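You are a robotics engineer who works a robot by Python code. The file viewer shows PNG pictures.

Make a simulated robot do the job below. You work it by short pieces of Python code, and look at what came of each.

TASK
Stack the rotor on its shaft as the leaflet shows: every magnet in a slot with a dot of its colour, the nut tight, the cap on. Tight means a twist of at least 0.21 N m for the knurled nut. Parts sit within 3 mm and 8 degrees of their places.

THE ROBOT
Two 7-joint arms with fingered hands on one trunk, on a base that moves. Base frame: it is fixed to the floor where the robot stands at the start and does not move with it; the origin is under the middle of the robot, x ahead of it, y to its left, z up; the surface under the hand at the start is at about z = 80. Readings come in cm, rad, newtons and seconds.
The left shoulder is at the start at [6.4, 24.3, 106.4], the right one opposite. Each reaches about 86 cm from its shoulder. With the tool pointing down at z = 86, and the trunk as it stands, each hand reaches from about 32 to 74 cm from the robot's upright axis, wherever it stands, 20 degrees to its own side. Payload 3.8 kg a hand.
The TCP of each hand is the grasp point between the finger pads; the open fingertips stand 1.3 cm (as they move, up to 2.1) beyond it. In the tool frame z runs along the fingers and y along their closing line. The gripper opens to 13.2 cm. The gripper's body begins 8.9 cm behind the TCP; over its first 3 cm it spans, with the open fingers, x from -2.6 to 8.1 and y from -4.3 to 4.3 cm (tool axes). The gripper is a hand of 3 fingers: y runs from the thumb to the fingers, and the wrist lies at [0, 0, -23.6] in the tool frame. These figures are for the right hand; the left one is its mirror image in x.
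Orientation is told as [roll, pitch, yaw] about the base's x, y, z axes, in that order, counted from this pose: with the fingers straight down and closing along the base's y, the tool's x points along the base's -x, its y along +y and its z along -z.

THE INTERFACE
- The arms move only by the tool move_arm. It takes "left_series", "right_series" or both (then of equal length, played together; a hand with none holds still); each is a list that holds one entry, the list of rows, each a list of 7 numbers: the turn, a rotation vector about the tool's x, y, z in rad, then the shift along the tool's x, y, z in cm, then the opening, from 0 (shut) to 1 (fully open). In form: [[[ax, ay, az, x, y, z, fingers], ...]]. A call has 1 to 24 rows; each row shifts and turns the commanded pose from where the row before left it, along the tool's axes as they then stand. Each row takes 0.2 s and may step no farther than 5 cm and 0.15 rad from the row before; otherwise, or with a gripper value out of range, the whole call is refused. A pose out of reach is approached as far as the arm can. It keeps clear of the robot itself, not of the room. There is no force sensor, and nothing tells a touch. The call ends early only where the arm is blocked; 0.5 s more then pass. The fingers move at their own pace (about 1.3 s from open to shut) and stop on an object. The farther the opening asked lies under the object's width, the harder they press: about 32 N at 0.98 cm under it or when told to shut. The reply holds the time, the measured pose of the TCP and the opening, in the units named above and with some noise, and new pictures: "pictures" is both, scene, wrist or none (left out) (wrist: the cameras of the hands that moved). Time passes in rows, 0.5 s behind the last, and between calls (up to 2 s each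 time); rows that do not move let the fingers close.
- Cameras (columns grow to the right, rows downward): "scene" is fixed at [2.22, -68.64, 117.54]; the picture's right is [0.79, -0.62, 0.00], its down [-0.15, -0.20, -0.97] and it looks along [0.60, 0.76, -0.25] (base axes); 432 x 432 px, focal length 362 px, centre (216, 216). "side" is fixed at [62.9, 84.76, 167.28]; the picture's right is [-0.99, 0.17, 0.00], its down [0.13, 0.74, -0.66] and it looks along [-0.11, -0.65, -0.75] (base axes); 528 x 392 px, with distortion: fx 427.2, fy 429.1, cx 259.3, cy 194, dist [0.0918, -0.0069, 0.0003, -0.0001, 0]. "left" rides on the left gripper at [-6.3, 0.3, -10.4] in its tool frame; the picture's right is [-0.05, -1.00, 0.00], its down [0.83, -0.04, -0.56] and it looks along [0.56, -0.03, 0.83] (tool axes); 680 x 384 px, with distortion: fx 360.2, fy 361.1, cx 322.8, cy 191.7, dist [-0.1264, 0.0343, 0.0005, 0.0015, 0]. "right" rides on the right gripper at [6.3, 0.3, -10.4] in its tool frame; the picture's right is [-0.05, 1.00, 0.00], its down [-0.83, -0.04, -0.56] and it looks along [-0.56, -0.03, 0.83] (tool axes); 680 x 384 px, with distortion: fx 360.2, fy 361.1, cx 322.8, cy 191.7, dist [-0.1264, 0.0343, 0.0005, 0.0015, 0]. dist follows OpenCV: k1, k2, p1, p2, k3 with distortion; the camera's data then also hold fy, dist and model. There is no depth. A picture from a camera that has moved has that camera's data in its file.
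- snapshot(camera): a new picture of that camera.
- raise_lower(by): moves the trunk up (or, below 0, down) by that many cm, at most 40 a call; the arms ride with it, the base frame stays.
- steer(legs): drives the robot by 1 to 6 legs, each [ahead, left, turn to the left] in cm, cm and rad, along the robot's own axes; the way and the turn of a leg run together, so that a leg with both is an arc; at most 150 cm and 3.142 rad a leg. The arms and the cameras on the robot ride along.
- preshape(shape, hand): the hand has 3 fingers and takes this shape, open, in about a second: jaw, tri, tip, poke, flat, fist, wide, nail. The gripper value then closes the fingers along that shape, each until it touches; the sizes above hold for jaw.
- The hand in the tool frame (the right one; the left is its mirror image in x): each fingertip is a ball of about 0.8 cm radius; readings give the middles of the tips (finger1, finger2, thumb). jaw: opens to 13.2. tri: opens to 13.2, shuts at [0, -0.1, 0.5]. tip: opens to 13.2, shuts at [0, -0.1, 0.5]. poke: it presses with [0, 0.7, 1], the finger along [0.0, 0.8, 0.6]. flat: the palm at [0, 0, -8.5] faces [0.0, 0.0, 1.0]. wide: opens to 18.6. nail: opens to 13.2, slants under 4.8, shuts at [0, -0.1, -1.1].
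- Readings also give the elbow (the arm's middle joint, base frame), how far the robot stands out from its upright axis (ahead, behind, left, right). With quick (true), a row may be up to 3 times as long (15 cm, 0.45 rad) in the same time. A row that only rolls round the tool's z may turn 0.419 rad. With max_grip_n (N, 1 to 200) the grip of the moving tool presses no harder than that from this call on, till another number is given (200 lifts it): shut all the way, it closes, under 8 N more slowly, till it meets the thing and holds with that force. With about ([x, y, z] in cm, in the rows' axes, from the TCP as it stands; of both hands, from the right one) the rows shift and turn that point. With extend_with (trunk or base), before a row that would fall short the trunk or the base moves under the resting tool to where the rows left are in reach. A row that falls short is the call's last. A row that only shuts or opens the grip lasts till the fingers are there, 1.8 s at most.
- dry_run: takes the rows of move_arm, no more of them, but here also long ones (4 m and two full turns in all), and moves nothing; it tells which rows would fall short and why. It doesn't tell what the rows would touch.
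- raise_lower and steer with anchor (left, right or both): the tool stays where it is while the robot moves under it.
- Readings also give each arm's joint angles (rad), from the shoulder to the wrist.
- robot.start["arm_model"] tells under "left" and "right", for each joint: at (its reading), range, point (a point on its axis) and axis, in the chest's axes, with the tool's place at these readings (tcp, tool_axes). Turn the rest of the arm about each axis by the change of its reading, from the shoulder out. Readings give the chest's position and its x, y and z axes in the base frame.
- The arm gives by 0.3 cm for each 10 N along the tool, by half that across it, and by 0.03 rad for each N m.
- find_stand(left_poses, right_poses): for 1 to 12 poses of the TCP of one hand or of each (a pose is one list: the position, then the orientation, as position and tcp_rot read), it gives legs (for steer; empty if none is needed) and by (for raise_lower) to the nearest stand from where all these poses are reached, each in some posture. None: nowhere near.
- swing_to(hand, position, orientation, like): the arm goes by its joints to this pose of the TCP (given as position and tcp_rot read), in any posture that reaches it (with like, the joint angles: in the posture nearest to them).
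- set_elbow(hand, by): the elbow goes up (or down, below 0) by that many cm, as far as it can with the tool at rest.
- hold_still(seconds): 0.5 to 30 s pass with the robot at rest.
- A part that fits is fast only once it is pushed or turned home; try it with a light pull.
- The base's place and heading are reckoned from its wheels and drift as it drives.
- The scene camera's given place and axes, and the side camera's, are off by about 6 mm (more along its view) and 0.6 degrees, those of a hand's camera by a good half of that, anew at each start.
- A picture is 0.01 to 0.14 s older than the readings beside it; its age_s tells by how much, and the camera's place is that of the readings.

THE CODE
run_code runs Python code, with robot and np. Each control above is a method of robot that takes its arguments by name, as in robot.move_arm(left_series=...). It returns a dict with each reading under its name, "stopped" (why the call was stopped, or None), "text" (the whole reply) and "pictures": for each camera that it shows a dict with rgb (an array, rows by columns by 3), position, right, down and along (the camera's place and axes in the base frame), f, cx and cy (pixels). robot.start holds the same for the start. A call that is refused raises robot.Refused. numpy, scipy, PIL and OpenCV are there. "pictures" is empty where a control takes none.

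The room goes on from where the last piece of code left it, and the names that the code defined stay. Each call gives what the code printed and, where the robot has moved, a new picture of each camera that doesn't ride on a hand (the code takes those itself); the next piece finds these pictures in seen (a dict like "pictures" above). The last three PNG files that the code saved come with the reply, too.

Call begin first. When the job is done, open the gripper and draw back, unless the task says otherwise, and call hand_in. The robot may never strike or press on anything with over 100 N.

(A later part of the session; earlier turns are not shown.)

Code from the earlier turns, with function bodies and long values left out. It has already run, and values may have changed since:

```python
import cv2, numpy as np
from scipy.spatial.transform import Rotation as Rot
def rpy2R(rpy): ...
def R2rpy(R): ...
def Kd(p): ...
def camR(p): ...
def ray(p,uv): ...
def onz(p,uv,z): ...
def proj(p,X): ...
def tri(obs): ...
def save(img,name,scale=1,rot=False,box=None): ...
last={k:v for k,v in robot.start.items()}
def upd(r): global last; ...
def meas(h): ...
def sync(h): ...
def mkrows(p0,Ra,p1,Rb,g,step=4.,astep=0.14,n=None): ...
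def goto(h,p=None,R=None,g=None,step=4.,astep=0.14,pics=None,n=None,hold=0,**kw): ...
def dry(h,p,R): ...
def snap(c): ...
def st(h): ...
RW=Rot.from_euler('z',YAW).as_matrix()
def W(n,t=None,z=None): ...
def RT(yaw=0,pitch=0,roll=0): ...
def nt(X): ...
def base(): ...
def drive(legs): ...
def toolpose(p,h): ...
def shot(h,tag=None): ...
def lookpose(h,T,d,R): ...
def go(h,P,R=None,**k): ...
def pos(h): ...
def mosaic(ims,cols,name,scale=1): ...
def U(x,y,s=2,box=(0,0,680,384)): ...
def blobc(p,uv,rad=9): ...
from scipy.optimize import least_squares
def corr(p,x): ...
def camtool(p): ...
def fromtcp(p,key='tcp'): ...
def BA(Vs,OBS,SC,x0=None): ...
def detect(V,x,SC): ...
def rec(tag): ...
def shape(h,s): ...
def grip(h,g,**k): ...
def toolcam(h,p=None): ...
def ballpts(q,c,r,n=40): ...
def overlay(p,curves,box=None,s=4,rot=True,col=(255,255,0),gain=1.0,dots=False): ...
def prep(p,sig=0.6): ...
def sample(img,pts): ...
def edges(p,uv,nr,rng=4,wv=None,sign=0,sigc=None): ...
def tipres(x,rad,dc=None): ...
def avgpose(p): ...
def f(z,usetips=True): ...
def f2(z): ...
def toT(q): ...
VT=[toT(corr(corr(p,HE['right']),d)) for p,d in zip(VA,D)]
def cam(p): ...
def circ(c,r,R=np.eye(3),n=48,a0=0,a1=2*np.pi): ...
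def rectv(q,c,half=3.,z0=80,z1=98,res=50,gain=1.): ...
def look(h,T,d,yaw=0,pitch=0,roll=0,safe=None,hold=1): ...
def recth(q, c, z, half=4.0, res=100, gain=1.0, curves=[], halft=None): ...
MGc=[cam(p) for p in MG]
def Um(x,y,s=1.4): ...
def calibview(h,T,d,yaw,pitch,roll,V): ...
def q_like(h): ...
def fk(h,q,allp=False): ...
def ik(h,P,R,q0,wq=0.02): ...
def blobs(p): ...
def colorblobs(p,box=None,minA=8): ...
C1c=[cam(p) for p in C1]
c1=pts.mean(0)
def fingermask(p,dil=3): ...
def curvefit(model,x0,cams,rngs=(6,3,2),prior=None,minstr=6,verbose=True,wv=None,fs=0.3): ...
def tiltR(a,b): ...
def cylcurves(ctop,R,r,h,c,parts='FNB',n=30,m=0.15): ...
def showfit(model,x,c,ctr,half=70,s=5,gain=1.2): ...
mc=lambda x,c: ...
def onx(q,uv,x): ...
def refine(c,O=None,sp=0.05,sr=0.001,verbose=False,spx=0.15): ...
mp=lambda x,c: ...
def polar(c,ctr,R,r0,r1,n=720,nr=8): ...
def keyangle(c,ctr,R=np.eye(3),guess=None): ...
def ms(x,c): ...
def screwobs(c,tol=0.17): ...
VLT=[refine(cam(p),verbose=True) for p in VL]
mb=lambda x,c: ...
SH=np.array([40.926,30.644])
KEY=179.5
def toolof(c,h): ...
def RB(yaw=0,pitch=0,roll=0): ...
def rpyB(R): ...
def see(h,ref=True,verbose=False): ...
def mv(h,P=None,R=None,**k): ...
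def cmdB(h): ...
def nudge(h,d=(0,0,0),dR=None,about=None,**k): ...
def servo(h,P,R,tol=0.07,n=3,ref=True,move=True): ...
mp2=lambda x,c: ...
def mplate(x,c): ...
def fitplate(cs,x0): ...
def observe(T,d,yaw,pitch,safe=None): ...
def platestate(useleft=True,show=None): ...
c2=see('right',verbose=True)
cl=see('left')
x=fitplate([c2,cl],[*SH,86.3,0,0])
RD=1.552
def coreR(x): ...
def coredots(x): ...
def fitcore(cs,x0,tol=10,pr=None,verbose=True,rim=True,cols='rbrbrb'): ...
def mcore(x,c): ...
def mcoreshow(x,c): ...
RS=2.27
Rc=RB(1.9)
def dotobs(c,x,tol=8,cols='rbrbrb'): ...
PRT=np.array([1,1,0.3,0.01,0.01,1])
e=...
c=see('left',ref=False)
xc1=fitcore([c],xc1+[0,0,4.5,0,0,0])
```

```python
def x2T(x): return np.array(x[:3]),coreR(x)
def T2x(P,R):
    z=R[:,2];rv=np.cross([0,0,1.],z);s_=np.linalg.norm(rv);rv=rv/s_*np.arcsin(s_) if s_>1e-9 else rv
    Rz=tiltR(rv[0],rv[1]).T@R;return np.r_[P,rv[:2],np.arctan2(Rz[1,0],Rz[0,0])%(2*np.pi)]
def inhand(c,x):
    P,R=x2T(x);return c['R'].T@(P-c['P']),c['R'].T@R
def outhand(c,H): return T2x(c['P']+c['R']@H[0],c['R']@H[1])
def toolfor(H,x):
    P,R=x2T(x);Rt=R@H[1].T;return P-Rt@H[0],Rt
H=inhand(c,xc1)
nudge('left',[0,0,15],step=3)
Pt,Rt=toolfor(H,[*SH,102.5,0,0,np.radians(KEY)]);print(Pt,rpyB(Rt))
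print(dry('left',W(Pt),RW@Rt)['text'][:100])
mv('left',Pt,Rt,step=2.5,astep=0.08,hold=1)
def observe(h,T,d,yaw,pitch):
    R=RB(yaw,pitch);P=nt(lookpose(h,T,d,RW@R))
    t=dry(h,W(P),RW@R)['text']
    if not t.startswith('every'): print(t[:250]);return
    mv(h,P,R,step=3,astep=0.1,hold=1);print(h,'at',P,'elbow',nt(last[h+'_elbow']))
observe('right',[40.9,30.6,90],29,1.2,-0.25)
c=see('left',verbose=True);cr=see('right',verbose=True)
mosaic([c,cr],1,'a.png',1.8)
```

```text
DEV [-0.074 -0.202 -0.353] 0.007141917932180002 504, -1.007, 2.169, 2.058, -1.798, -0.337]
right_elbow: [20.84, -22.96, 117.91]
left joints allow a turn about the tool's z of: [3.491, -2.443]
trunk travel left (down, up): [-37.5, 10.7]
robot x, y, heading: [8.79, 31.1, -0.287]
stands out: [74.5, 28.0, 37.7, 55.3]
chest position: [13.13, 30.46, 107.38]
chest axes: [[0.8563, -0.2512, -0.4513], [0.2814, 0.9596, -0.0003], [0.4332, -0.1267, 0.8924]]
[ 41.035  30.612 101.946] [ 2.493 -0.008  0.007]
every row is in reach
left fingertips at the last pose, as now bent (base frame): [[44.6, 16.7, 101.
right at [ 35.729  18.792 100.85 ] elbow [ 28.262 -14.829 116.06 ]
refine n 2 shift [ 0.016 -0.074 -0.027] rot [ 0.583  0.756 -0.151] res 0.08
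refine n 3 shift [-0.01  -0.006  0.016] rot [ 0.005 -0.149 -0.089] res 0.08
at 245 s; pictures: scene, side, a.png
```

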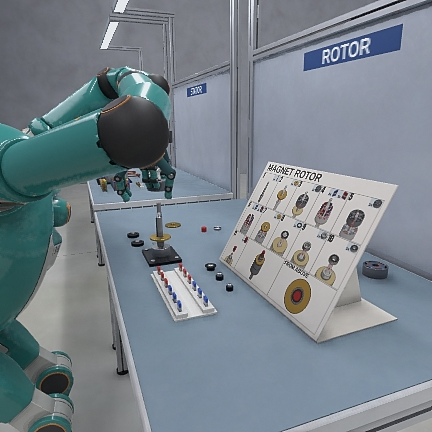

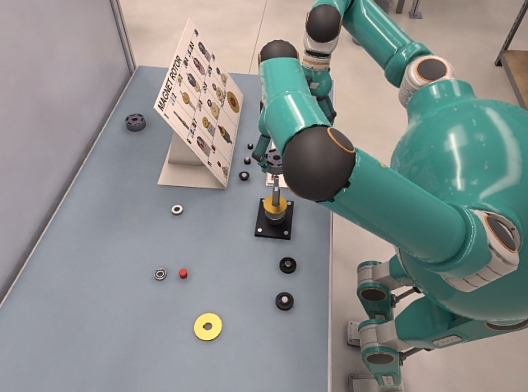

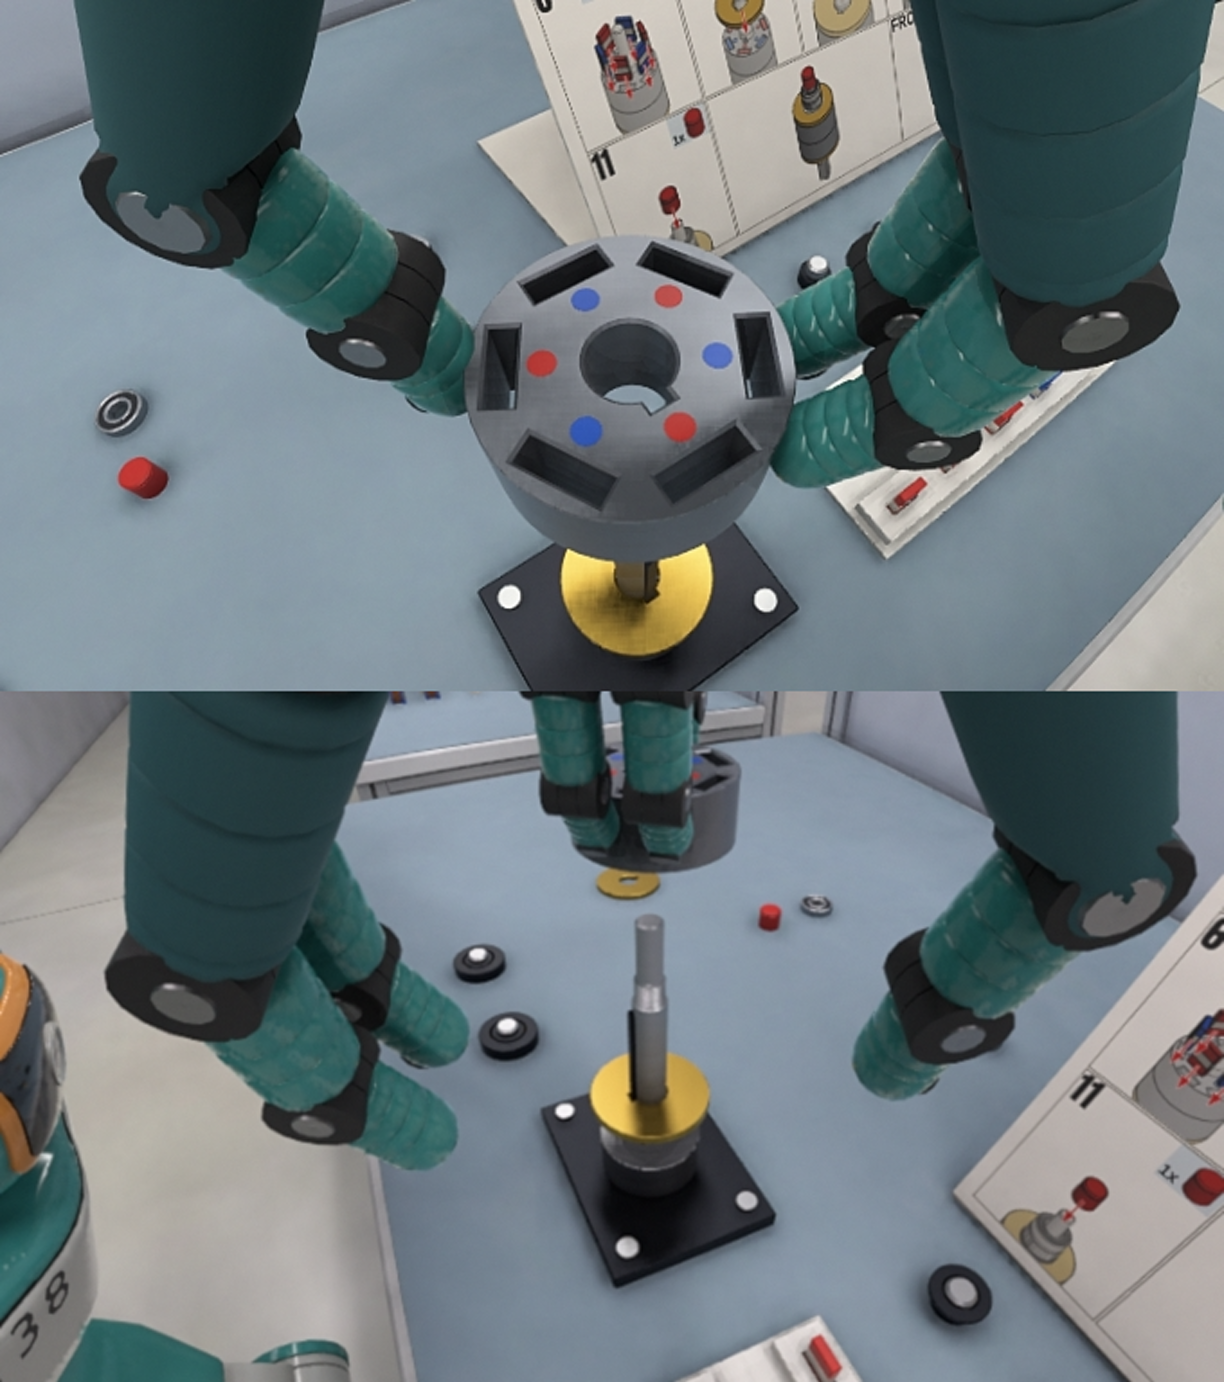

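```python
def corestate(h,show=None,cols='rbrbrb'):
    global H
    c=see(h);n=len(screwobs(c))
    x=fitcore([c],outhand(c,H),verbose=False,cols=cols);Hn=inhand(c,x)
    bot=x[:3]-2.5*coreR(x)[:,2]
    print('scr',n,'bottom off',bot[:2]-SH,'top z %.2f'%x[2],'tilt',x[3:5],'key %.1f'%np.degrees(x[5]),'| rel',Hn[0],'| cmd-true',cmdB(h)[0]-c['P'])
    H=Hn
    if show:
        o='left' if h=='right' else 'right';cl=see(o)
        mosaic([showfit(mcoreshow,x,c,x[:3],half=110,s=4),showfit(mcoreshow,x,cl,x[:3],half=110,s=4)],2,show)
    return x,c
def corestep(h,x,z,gain=0.7,rgain=0.7,step=0.4):
    P,R=x2T(x);bot=P-2.5*R[:,2]
    er=Rot.from_matrix(Rot.from_euler('z',np.radians(KEY)).as_matrix()@R.T).as_rotvec()
    er=np.where(np.abs(er)>0.004,er,0)
    d=np.r_[gain*(SH-bot[:2]),z-x[2]]
    nudge(h,d,Rot.from_rotvec(er*rgain).as_matrix(),about=bot,step=step,hold=2)
x,c=corestate('left')
corestep('left',x,99.6,step=1);x,c=corestate('left')
corestep('left',x,99.1);x,c=corestate('left',show='a.png')
```

```text
scr 2 bottom off [ 0.115 -0.024] top z 102.18 tilt [-0.004  0.   ] key 178.6 | rel [-0.059  0.043 -0.47 ] | cmd-true [-0.073 -0.019  0.241]
scr 2 bottom off [-0.104 -0.055] top z 99.67 tilt [0.003 0.005] key 179.1 | rel [-0.095  0.05  -0.522] | cmd-true [0.022 0.055 0.226]
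scr 2 bottom off [0.066 0.036] top z 99.09 tilt [0.009 0.003] key 179.6 | rel [-0.099  0.051 -0.529] | cmd-true [-0.085  0.016  0.246]
at 247 s; pictures: scene, side, a.png
```

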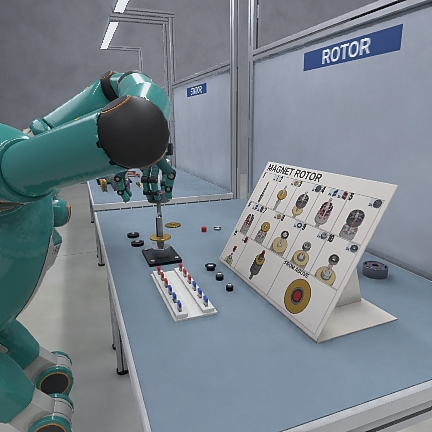

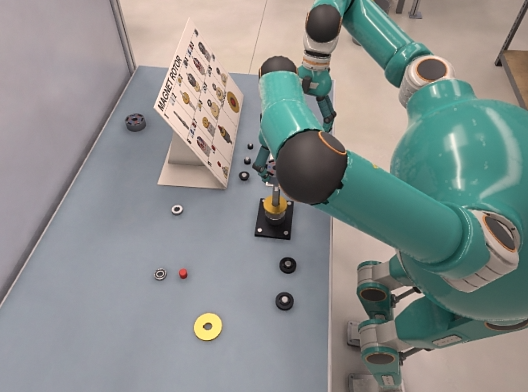

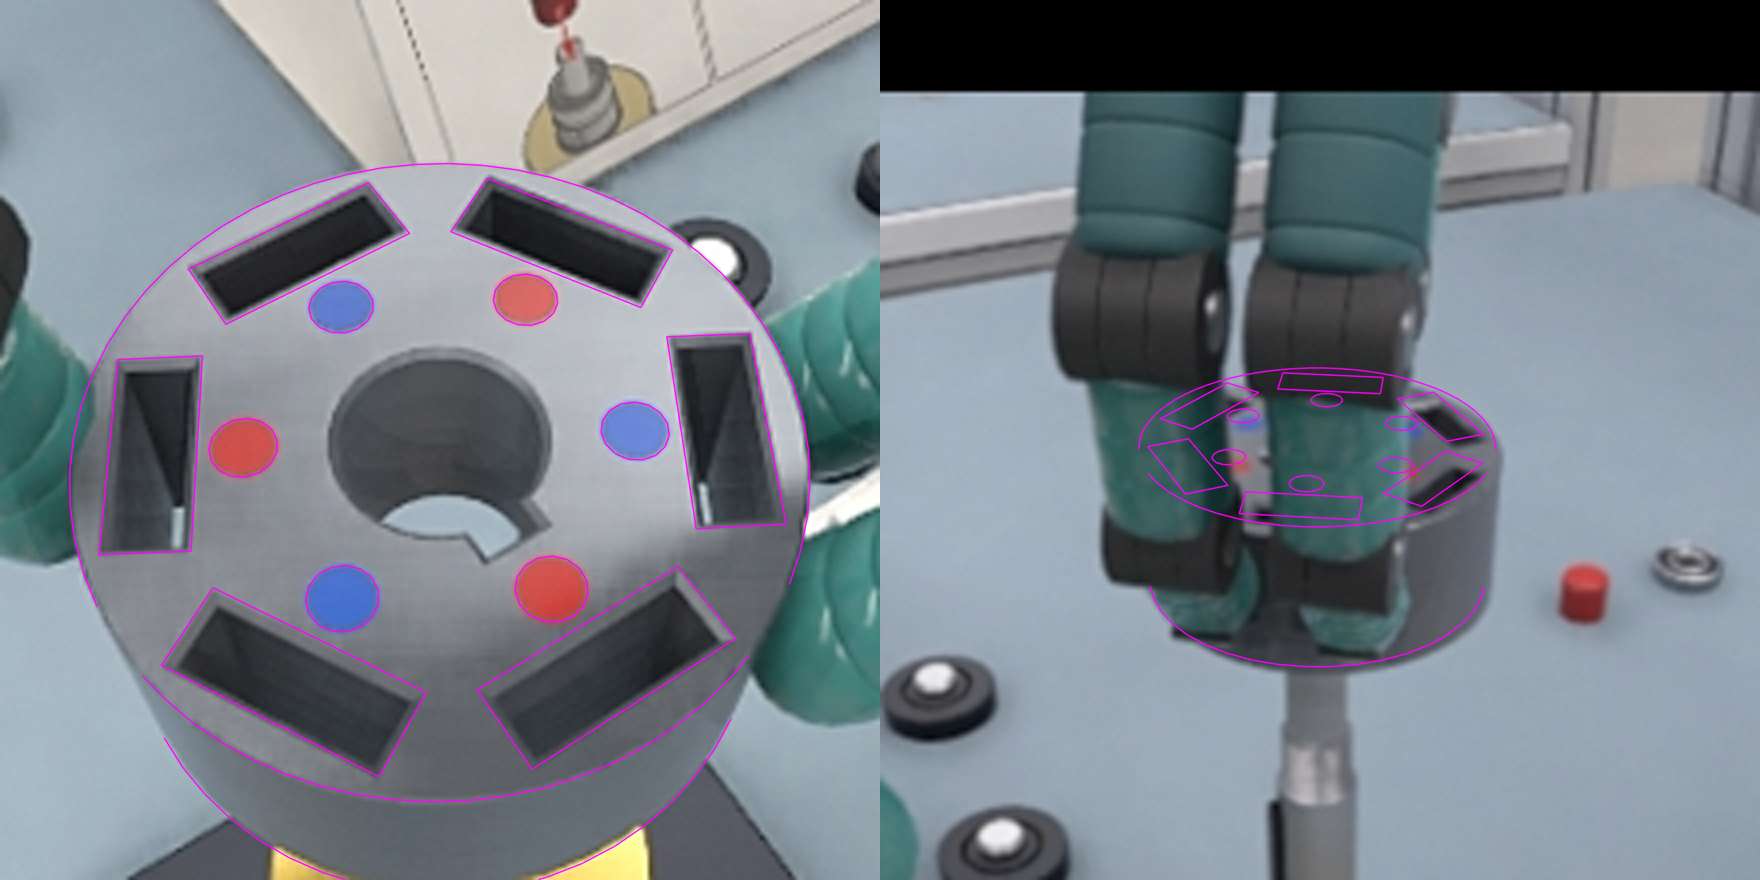

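```python
nudge('left',[-0.08,-0.01,-0.9],step=0.3,hold=2);x,c=corestate('left')
nudge('left',[0,0,-1.0],step=0.3,hold=2);x,c=corestate('left')
nudge('left',[0,0,-1.0],step=0.3,hold=2);x,c=corestate('left')
def mtop(x,c): return [circ([x[0],x[1],ZT],0.47,n=24)]+cylcurves(np.array([x[0],x[1],ZT-0.1]),np.eye(3),0.575,1,c,'F',n=14)
ZT=96.05
cr=see('right')
both=lambda x_,c_: mcoreshow(x,c_)+mtop(SH,c_)
mosaic([showfit(both,x,c,x[:3],half=110,s=4),showfit(both,x,cr,x[:3],half=110,s=4)],2,'a.png')
```

```text
scr 2 bottom off [-0.025  0.045] top z 98.19 tilt [0.009 0.004] key 179.6 | rel [-0.099  0.05  -0.529] | cmd-true [-0.074 -0.002  0.247]
scr 2 bottom off [-0.097 -0.024] top z 97.14 tilt [0.009 0.003] key 179.6 | rel [-0.094  0.05  -0.522] | cmd-true [0.004 0.062 0.29 ]
scr 2 bottom off [-0.009  0.002] top z 96.10 tilt [0.002 0.006] key 179.6 | rel [-0.09   0.041 -0.491] | cmd-true [-0.083  0.026  0.29 ]
at 251 s; pictures: scene, side, a.png
```

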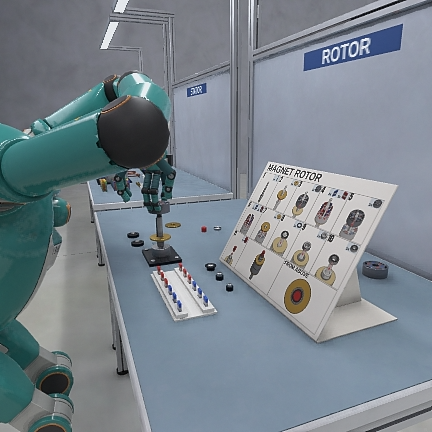

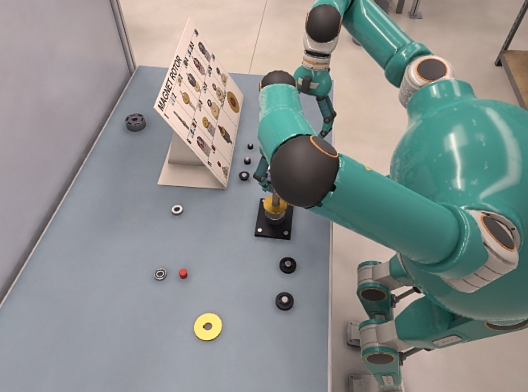

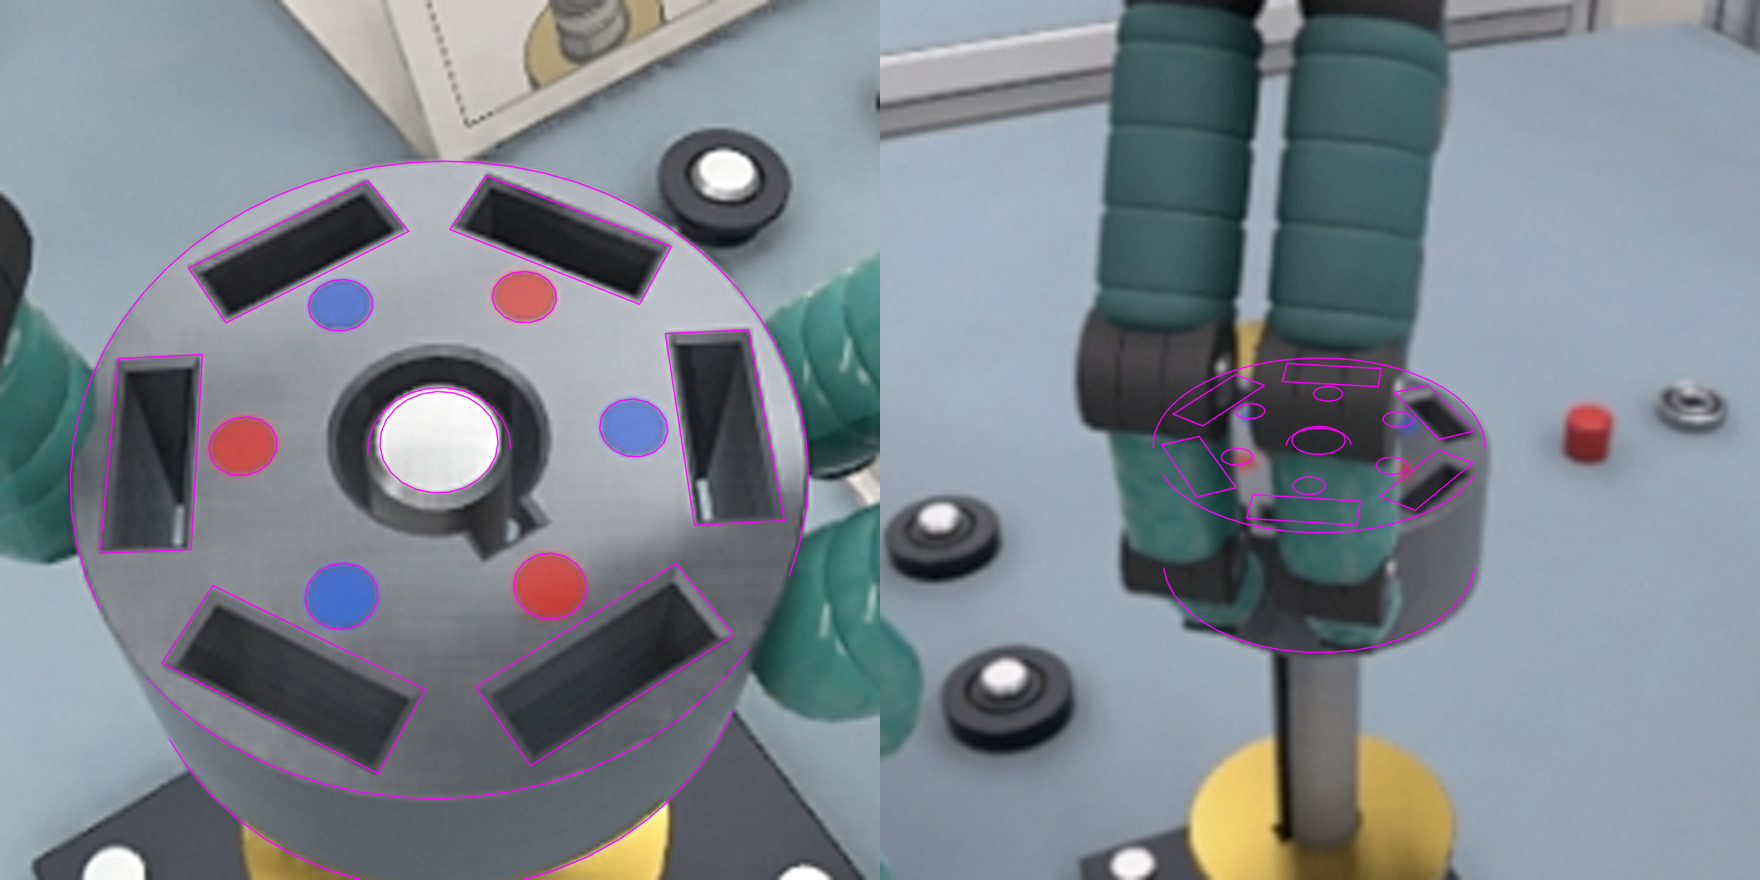

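```python
def lowercore(h,zs,bias=(0,0)):
    global x,c
    rel0=H[0][2];d0=(cmdB(h)[0]-c['P'])[2]
    for z in zs:
        P,R=x2T(x);bot=P-2.5*R[:,2]
        nudge(h,[*(0.4*(SH+bias-bot[:2])),max(z-x[2],-0.9)],step=0.25,hold=1)
        x,c=corestate(h)
        if H[0][2]<rel0-0.15 or (cmdB(h)[0]-c['P'])[2]<d0-0.3: print('contact?');return False
    return True
ok=lowercore('left',[95.5,95.0,94.6,94.25,93.9,93.5,93.0],bias=(-0.03,0))
x,c=corestate('left',show='a.png')
```

```text
scr 2 bottom off [-0.049  0.025] top z 95.54 tilt [0.004 0.006] key 179.6 | rel [-0.094  0.042 -0.495] | cmd-true [-0.055  0.007  0.252]
scr 2 bottom off [-0.036 -0.072] top z 94.95 tilt [0.004 0.005] key 179.5 | rel [-0.089  0.042 -0.486] | cmd-true [-0.053  0.092  0.297]
scr 2 bottom off [-0.013  0.028] top z 94.62 tilt [0.005 0.004] key 179.6 | rel [-0.093  0.041 -0.493] | cmd-true [-0.075  0.026  0.28 ]
scr 2 bottom off [-0.061  0.069] top z 94.26 tilt [0.007 0.003] key 179.6 | rel [-0.09   0.041 -0.486] | cmd-true [-0.027 -0.021  0.264]
scr 2 bottom off [-0.074 -0.021] top z 93.91 tilt [0.008 0.003] key 179.6 | rel [-0.087  0.04  -0.481] | cmd-true [-0.001  0.042  0.253]
scr 2 bottom off [-0.078  0.013] top z 93.49 tilt [0.013 0.01 ] key 179.6 | rel [-0.099  0.041 -0.494] | cmd-true [-0.006  0.034  0.276]
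scr 2 bottom off [-0.044  0.028] top z 93.05 tilt [0.014 0.009] key 179.6 | rel [-0.102  0.042 -0.494] | cmd-true [-0.022  0.017  0.225]
scr 2 bottom off [-0.043  0.028] top z 93.05 tilt [0.014 0.009] key 179.6 | rel [-0.102  0.042 -0.495] | cmd-true [-0.022  0.017  0.226]
at 256 s; pictures: scene, side, a.png
```

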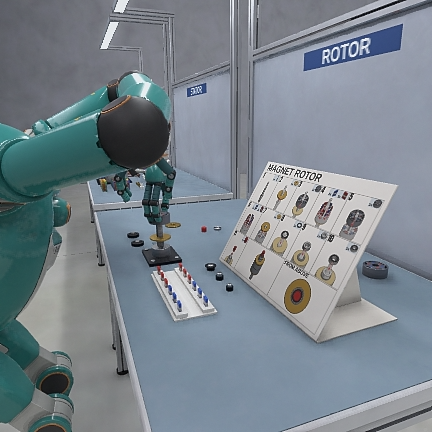

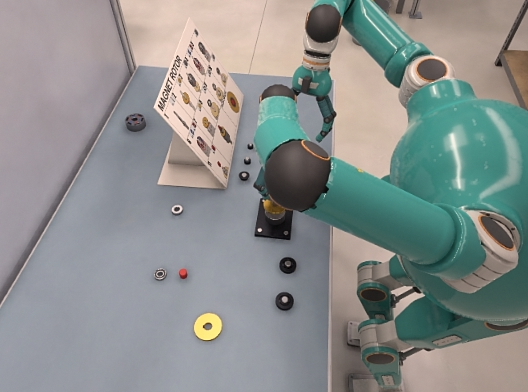

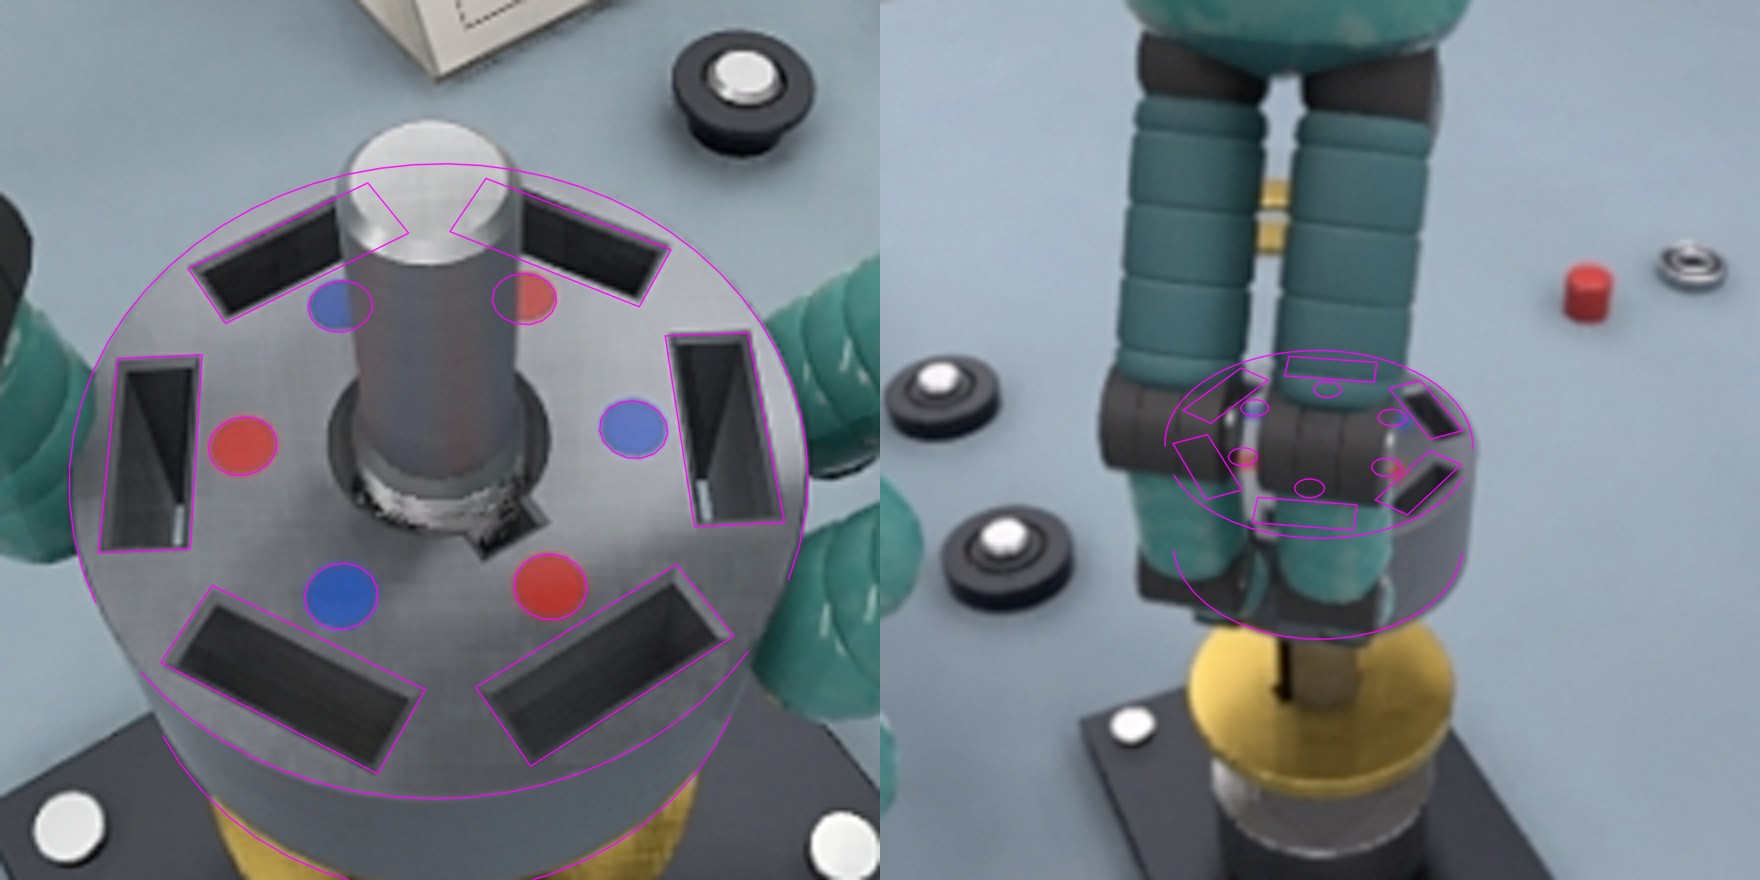

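```python
ok=lowercore('left',[92.3,91.5,90.7,89.9,89.3,88.95],bias=(-0.03,0))
x,c=corestate('left',show='a.png')
```

```text
scr 2 bottom off [-0.049  0.025] top z 92.22 tilt [0.017 0.016] key 179.5 | rel [-0.101  0.042 -0.491] | cmd-true [-0.028  0.016  0.299]
scr 2 bottom off [0.027 0.02 ] top z 91.54 tilt [ 0.013 -0.003] key 179.2 | rel [-0.11   0.047 -0.483] | cmd-true [-0.059  0.004  0.254]
scr 2 bottom off [-0.041  0.073] top z 90.67 tilt [0.014 0.01 ] key 179.4 | rel [-0.105  0.043 -0.494] | cmd-true [-0.041 -0.054  0.294]
scr 2 bottom off [-0.04   0.006] top z 89.94 tilt [0.014 0.011] key 179.4 | rel [-0.11   0.041 -0.497] | cmd-true [-0.042 -0.014  0.262]
scr 2 bottom off [0.027 0.047] top z 89.21 tilt [0.016 0.002] key 179.1 | rel [-0.113  0.048 -0.481] | cmd-true [-0.091 -0.054  0.334]
scr 2 bottom off [ 0.052 -0.037] top z 89.08 tilt [-0.017 -0.008] key 179.1 | rel [-0.104  0.048 -0.502] | cmd-true [-0.106 -0.077  0.228]
scr 2 bottom off [ 0.047 -0.   ] top z 89.08 tilt [-0.005 -0.008] key 179.3 | rel [-0.113  0.046 -0.509] | cmd-true [-0.106 -0.077  0.228]
at 262 s; pictures: scene, side, a.png
```

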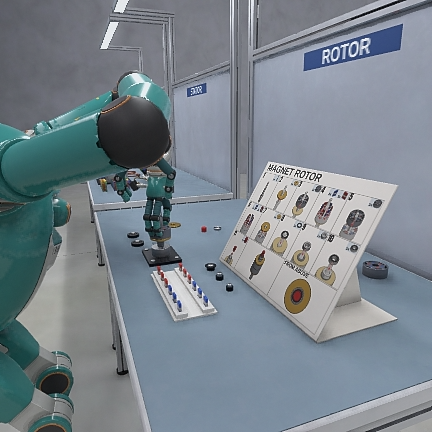

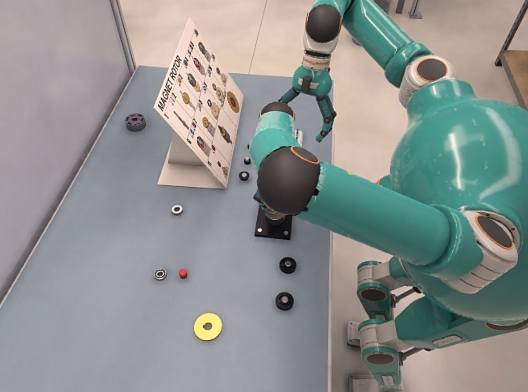

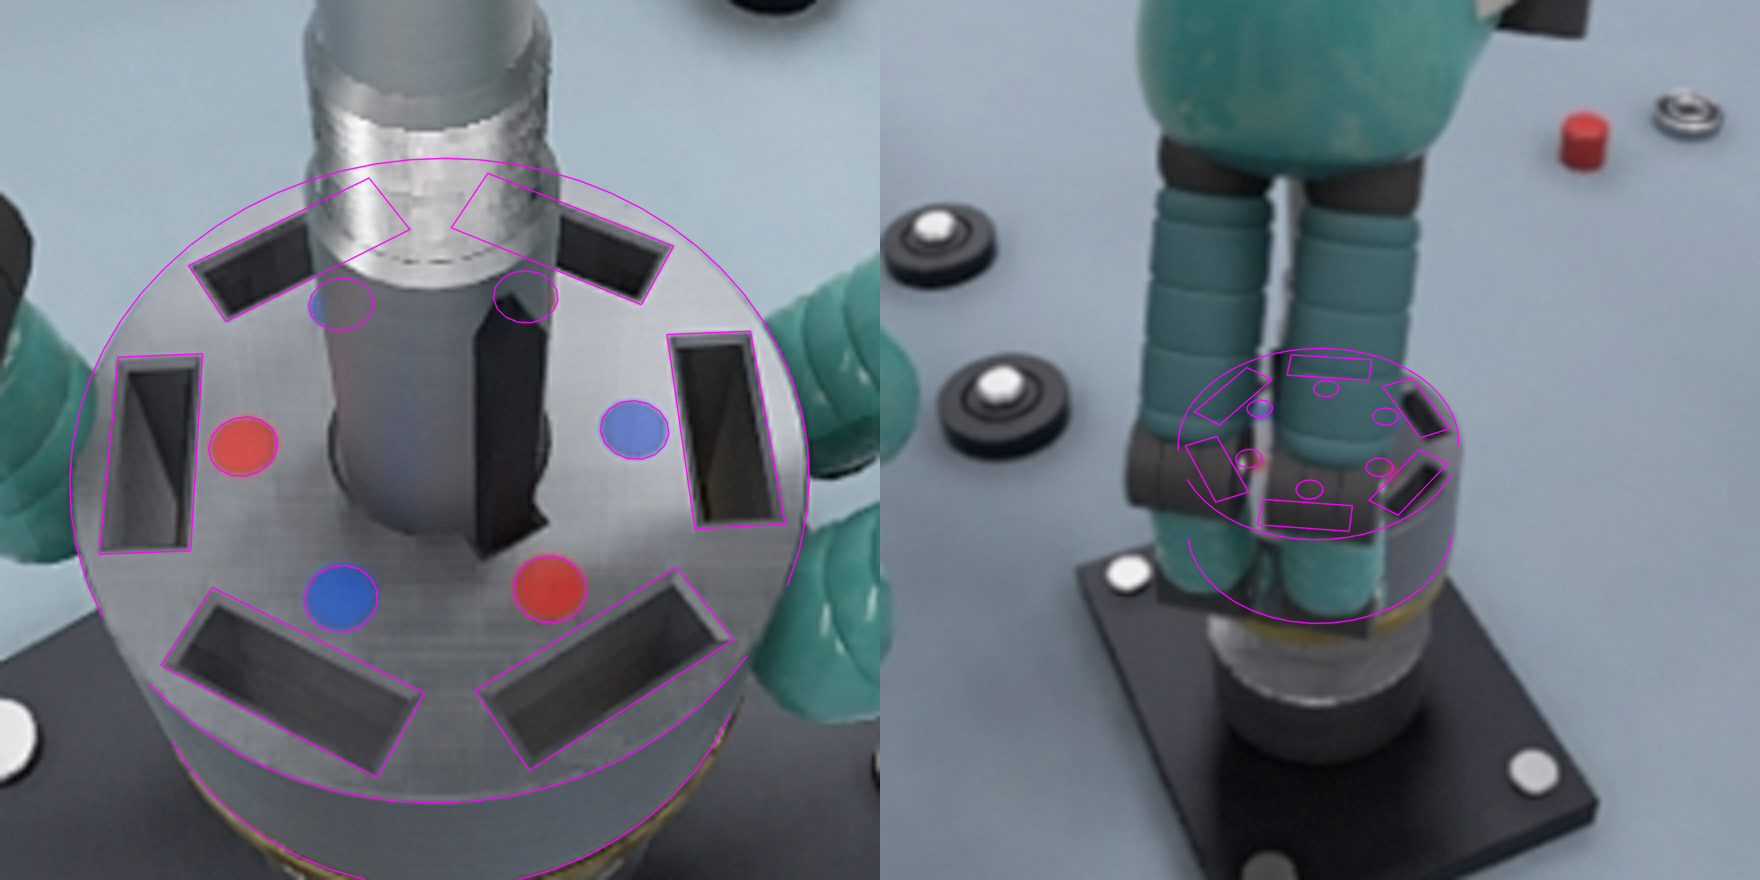

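```python
nudge('left',[0,0,-0.1],hold=1)
grip('left',0.6)
mv('left',[*cmdB('left')[0][:2],100],step=2,hold=1)
CV=[see('left',verbose=True)]
mv('left',[46,46,100],RB(1.2),g=1)
observe('left',[40.9,30.6,87],27,1.0,0.1);CV.append(see('left',verbose=True))
CV.append(see('right',verbose=True))
observe('left',[40.9,30.6,87],27,1.9,0.1);CV.append(see('left',verbose=True))
mv('left',[42,62,103],RB(1.5))
observe('right',[40.9,30.6,87],27,0.3,0.1);CV.append(see('right',verbose=True))
XC=np.array([*SH,88.88,0,0,np.radians(KEY)])
for c in CV: fitcore([c],XC)
XC=fitcore(CV,XC)
mosaic([showfit(mcoreshow,XC,c,XC[:3]-[0,0,1],half=70,s=4) for c in CV],3,'a.png')
```

```text
refine n 2 shift [ 0.057 -0.047  0.027] rot [ 0.792  0.21  -0.295] res 0.07
left at [45.812 39.144 98.11 ] elbow [ 35.594  68.275 121.61 ]
refine n 3 shift [ 0.004 -0.043  0.016] rot [ 0.491 -0.399 -0.165] res 0.05
refine n 2 shift [-0.006 -0.001  0.019] rot [ 0.146 -0.179  0.053] res 0.06
left at [37.261 39.759 98.11 ] elbow [ 31.668  71.134 124.97 ]
refine n 3 shift [ 0.003 -0.068  0.039] rot [ 0.662  0.462 -0.399] res 0.07
right at [33.65  28.863 99.844] elbow [ 37.543  -0.207 119.78 ]
refine n 3 shift [ 0.015  0.071 -0.003] rot [ 0.376 -0.671 -0.549] res 0.10
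core [40.944 30.613 88.933] tilt [-0.009  0.017] key 178.99 dots [4] res 0.20
core [40.959 30.553 88.875] tilt [-0.022 -0.005] key 179.94 dots [5] res 0.62
core [40.954 30.545 88.908] tilt [-0.003  0.003] key 179.22 dots [3] res 0.08
core [40.927 30.664 88.982] tilt [-0.002  0.014] key 178.43 dots [5] res 0.38
core [40.8   30.553 89.155] tilt [-0.005  0.001] key 179.14 dots [5] res 0.10
core [40.955 30.594 88.88 ] tilt [-0.004 -0.006] key 179.10 dots [4, 5, 3, 5, 5] res 0.53
at 276 s; pictures: scene, side, a.png
```

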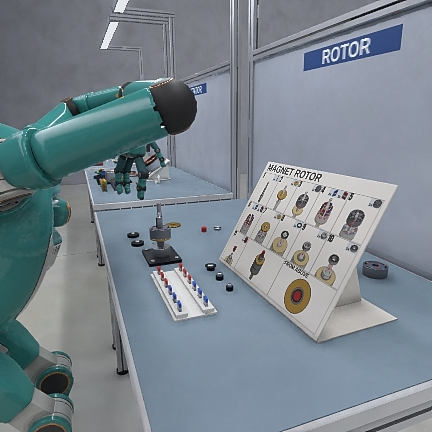

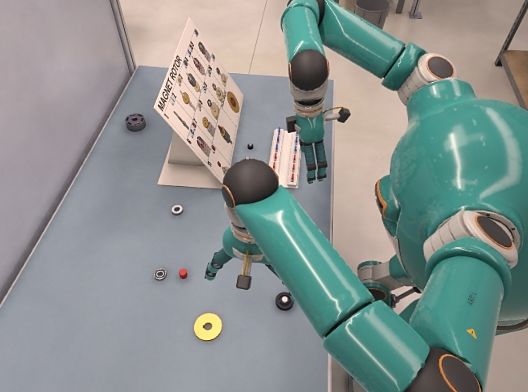

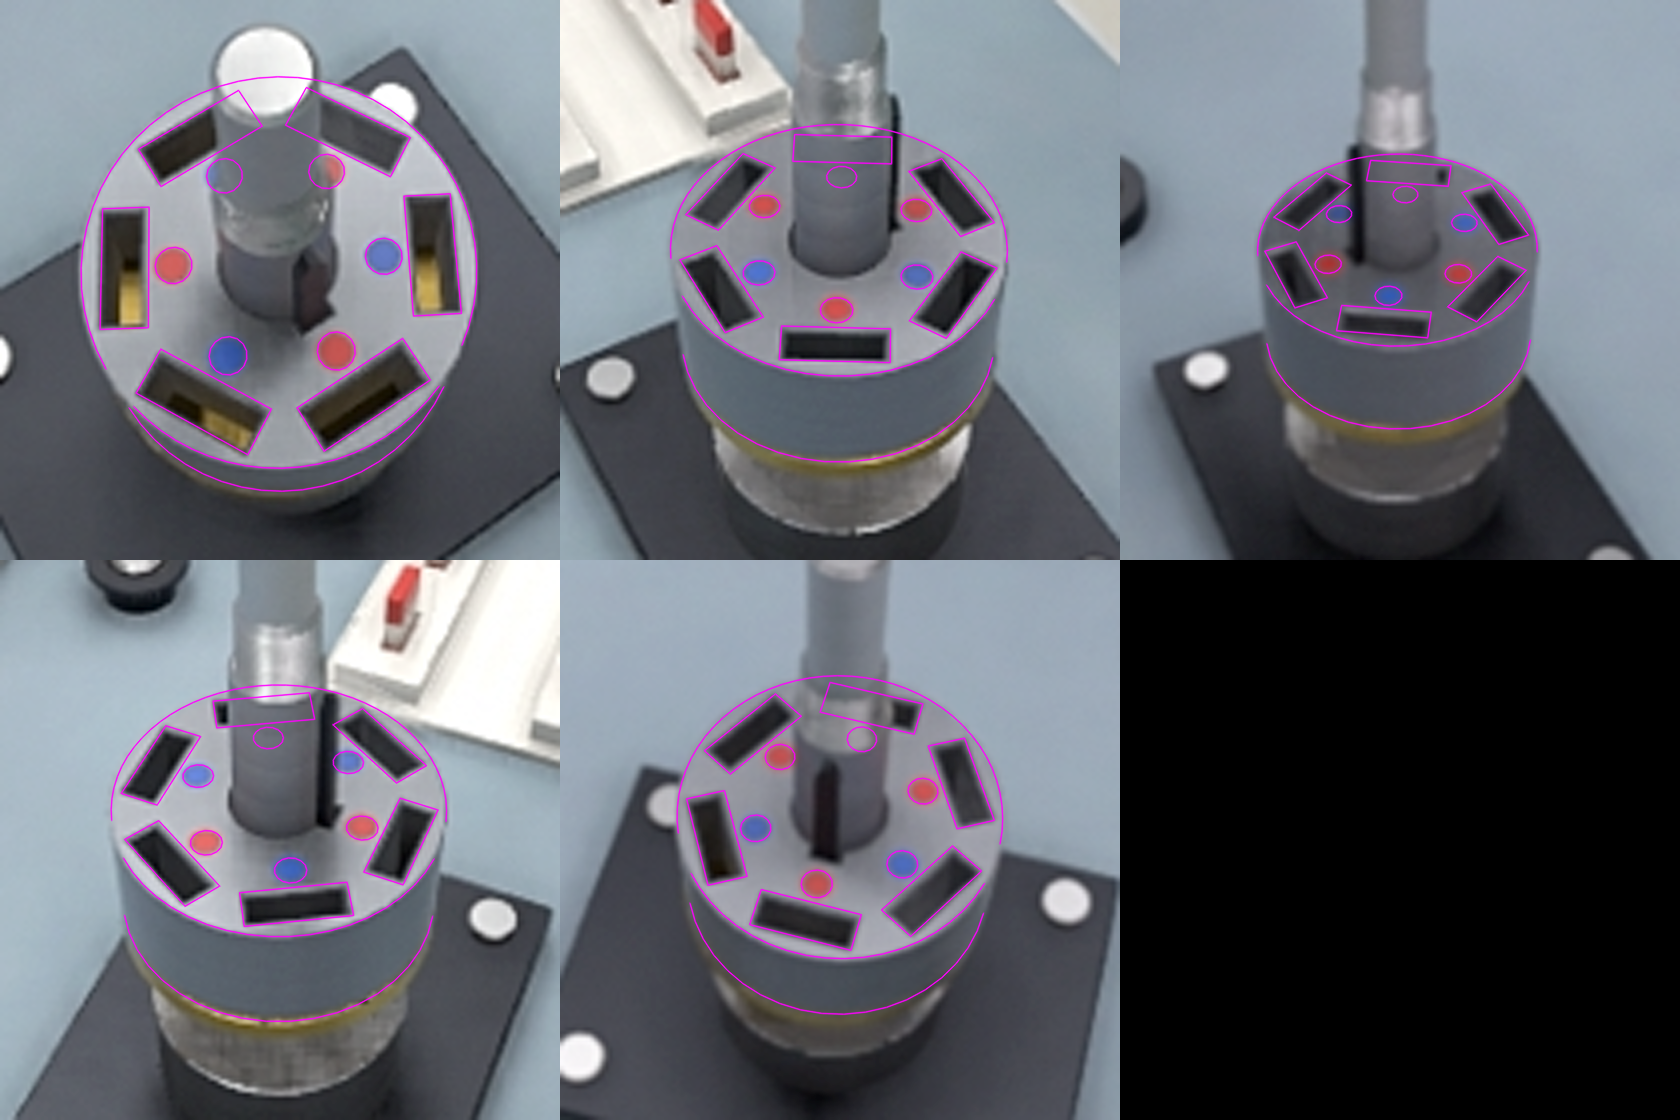

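```python
MV=[]
mv('right',[35,16,100],RB(0))
for T,d,yaw,pitch in [([40,14,82],22,0.5,0),([40,10,82],22,0,-0.15),([40,6,82],22,-0.5,0.1),([40,2,82],22,0.3,0.1)]:
    observe('right',T,d,yaw,pitch);MV.append(see('right',verbose=True))
mv('right',[36,10,97],RB(0))
WV={'r':np.array([1,-0.5,-0.5]),'b':np.array([-0.75,-0.25,1])}
BOXE=[(i,j) for i in range(8) for j in range(i+1,8) if bin(i^j).count('1')==1]
def boxedges(ctr,R,half,c,n=7,sil=True,m=0.14):
    sg=np.array([[1 if i>>k&1 else -1 for k in range(3)] for i in range(8)]);Vv=ctr+(sg*half)@R.T
    cl=R.T@(c['position']-ctr);out=[]
    for i,j in BOXE:
        ax=[k for k in range(3) if sg[i,k]==sg[j,k]]
        vis=[sg[i,k]*cl[k]>half[k] for k in ax]
        if (sum(vis)==1 if sil else sum(vis)>=1):
            L=np.linalg.norm(Vv[j]-Vv[i]);mm=min(m/L,0.3) if sil else 0
            out.append(((i,j),Vv[i]+np.linspace(mm,1-mm,max(3,int(n*L)))[:,None]*(Vv[j]-Vv[i])))
    return out
def magR(yaw,a=0,b=0): return tiltR(a,b)@Rot.from_euler('z',yaw).as_matrix()   # x = thickness, y = width, z = up
def fixedtopo(fn,x0):
    memo={}
    def model(x,c):
        if id(c) not in memo: memo[id(c)]=[[e for e,_ in boxedges(*b,c)] for b in fn(np.array(x0))]
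        out=[]
        for (ctr,R,half),es in zip(fn(x),memo[id(c)]):
            sg=np.array([[1 if i>>k&1 else -1 for k in range(3)] for i in range(8)]);Vv=ctr+(sg*half)@R.T
            for i,j in es:
                k=int(np.log2(i^j));L=[0.5,1.6,0.85][k];mm=0.13/L
                out.append(Vv[i]+np.linspace(mm,1-mm,[3,10,5][k])[:,None]*(Vv[j]-Vv[i]))
        return out
    return model
MAG=[];dims=[]
for row,n0 in enumerate((37.15,42.65)):
    for k in range(6):
        col='r' if k<3 else 'b'
        x0=np.array([n0-0.037*(k-1),13.38-3.8*(k-1)-0.06*row,82.89,0,0.5,1.6,0.85])
        fn=lambda x:[(np.array([x[0],x[1],x[2]-x[6]/2]),magR(x[3]),np.array(x[4:7])/2)]
        cs=[c for c in MV+MGc if (lambda u:25<u[0]<655 and 25<u[1]<360 and not fingermask(c,18)[int(u[1]),int(u[0])])(proj(c,x0[:3]))]
        m0=fixedtopo(fn,x0);model=lambda x,c:[(P,WV[col],0) for P in m0(x,c)]
        xx,_=curvefit(model,x0,cs,rngs=(4,2,2),prior=lambda x:(x-x0)[2:]/np.array([0.1,0.1,0.1,0.1,0.1])*0.3,verbose=False)
        print(row,k,col,len(cs),xx);MAG.append([col,xx])
```

```text
right at [34.651 11.463 89.882] elbow [ 26.265 -17.22  114.16 ]
refine n 1 shift [0.016 0.003 0.016] rot [ 0.252  0.035 -0.083] res 0.02
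right hand would fall short: row 3, 4 (row 3: joint 4, 6 at its end (1 is at the shoulder); short by 0.3 cm and 0.052 rad; another posture of the arm reaches the last pose; with extend_with the robot looks for a place from which the rows are in reach
refine n 1 shift [0.016 0.003 0.015] rot [ 0.25   0.034 -0.082] res 0.02
right at [35.692  8.739 90.433] elbow [ 23.59  -18.475 115.1  ]
refine n 1 shift [-0.011 -0.017 -0.019] rot [-0.035  0.278  0.118] res 0.01
right at [35.034  0.818 90.433] elbow [ 17.69  -20.846 116.17 ]
no fiducials
0 0 r 5 [37.213 17.161 83.068 -0.02   0.451  1.55   0.785]
0 1 r 5 [37.388 13.424 82.703 -0.02   0.373  1.567  1.016]
0 2 r 5 [37.144  9.557 83.057 -0.005  0.444  1.547  0.82 ]
0 3 b 6 [37.204  5.759 82.911 -0.018  0.376  1.526  0.979]
0 4 b 6 [37.189  1.938 82.847 -0.014  0.394  1.525  0.958]
0 5 b 4 [37.034 -1.741 83.047 -0.01   0.432  1.482  0.873]
1 0 r 4 [43.086 17.279 82.608 -0.02   0.394  1.563  0.885]
1 1 r 4 [42.907 13.367 82.83  -0.006  0.126  1.588  1.102]
1 2 r 6 [42.787  9.523 82.941  0.008  0.247  1.562  1.062]
1 3 b 4 [42.715  5.712 82.831 -0.009  0.366  1.523  0.898]
1 4 b 4 [42.723  1.869 82.85  -0.01   0.388  1.532  0.896]
1 5 b 4 [42.697 -1.958 82.815 -0.001  0.408  1.543  0.87 ]
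at 285 s; pictures: scene, side
```

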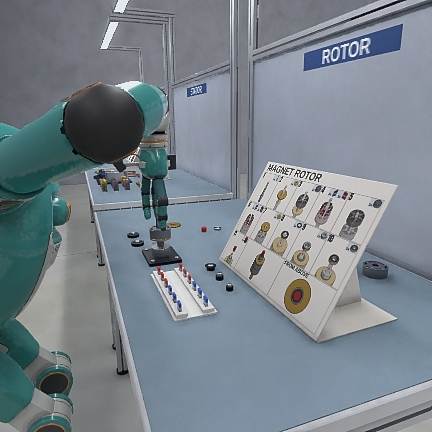

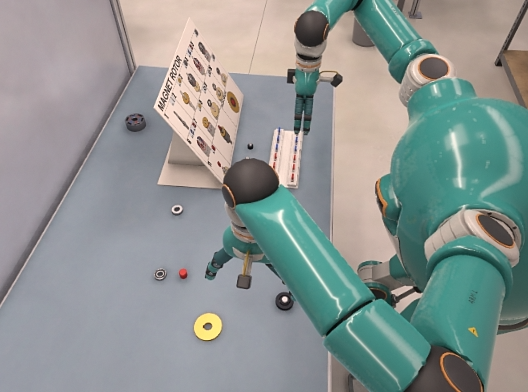

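```python
cs=[MV[0],MV[2],MV[3]]+MGc+[VT[0],VT[3],VT[6],VT[7],VT[10],VT[14]]+[VLT[i] for i in(0,1,2,4,5,9)]
for c in cs: c['_fm']=fingermask(c);c['_fm2']=fingermask(c,16)
N0=np.array([[37.2-0.038*(k-1)+5.5*row,13.38-3.8*(k-1)-0.055*row] for row in(0,1) for k in range(6)])
x0=np.r_[82.88,0.47,1.57,0.85,-0.01,N0.ravel(),np.zeros(15)]
vis={}
for ci,c in enumerate(cs):
    vis[id(c)]=(ci,[])
    for m in range(12):
        X=np.r_[N0[m],82.5];u=proj(c,X)
        if (X-c['position'])@c['along']>5 and 25<u[0]<655 and 25<u[1]<360 and not c['_fm2'][int(u[1]),int(u[0])]:
            col=c['rgb'][int(u[1]),int(u[0])].astype(float)
            if col@WV['rb'[m%6>2]]>25: vis[id(c)][1].append((m,[e for e,_ in boxedges(np.r_[N0[m],82.46],np.eye(3),np.array([.24,.79,.42]),c)]))
SG=np.array([[1 if i>>k&1 else -1 for k in range(3)] for i in range(8)])
def mtray(x,c):
    ci,ms_=vis[id(c)];sh=x[29+3*ci:32+3*ci] if ci<5 else 0;out=[]
    for m,es in ms_:
        Vv=np.r_[x[5+2*m:7+2*m],x[0]-x[3]/2]+sh+(SG*x[1:4]/2)@magR(x[4]).T
        for i,j in es:
            k=int(np.log2(i^j));L=[0.5,1.6,0.85][k];mm=0.14/L
            out.append((Vv[i]+np.linspace(mm,1-mm,[2,4,2][k])[:,None]*(Vv[j]-Vv[i]),WV['rb'[m%6>2]],0))
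    return out
import time;t0=time.time()
cs=[c for c in cs if vis[id(c)][1]]
xt,_=curvefit(mtray,x0,cs,rngs=(3,2),prior=lambda x:x[29:]/0.06*0.5,verbose=False);print(time.time()-t0)
print(xt[:5]);MP=xt[5:29].reshape(12,2);print(MP);print(xt[29:].reshape(-1,3))
mosaic([showfit(mtray,xt,c,[40,12,82],half=110,s=4) for c in cs[:2]],2,'a.png')
```

```text
116.39028835296631
[82.976  0.427  1.522  0.839 -0.01 ]
[[37.299 17.174]
 [37.26  13.37 ]
 [37.225  9.57 ]
 [37.186  5.781]
 [37.148  1.995]
 [37.111 -1.808]
 [42.807 17.126]
 [42.772 13.32 ]
 [42.737  9.521]
 [42.693  5.728]
 [42.652  1.923]
 [42.614 -1.877]]
[[-0.021 -0.008 -0.028]
 [ 0.008  0.021  0.003]
 [-0.076 -0.071 -0.014]
 [-0.085  0.025  0.009]
 [-0.074  0.069 -0.096]]
at 285 s; pictures: a.png
```

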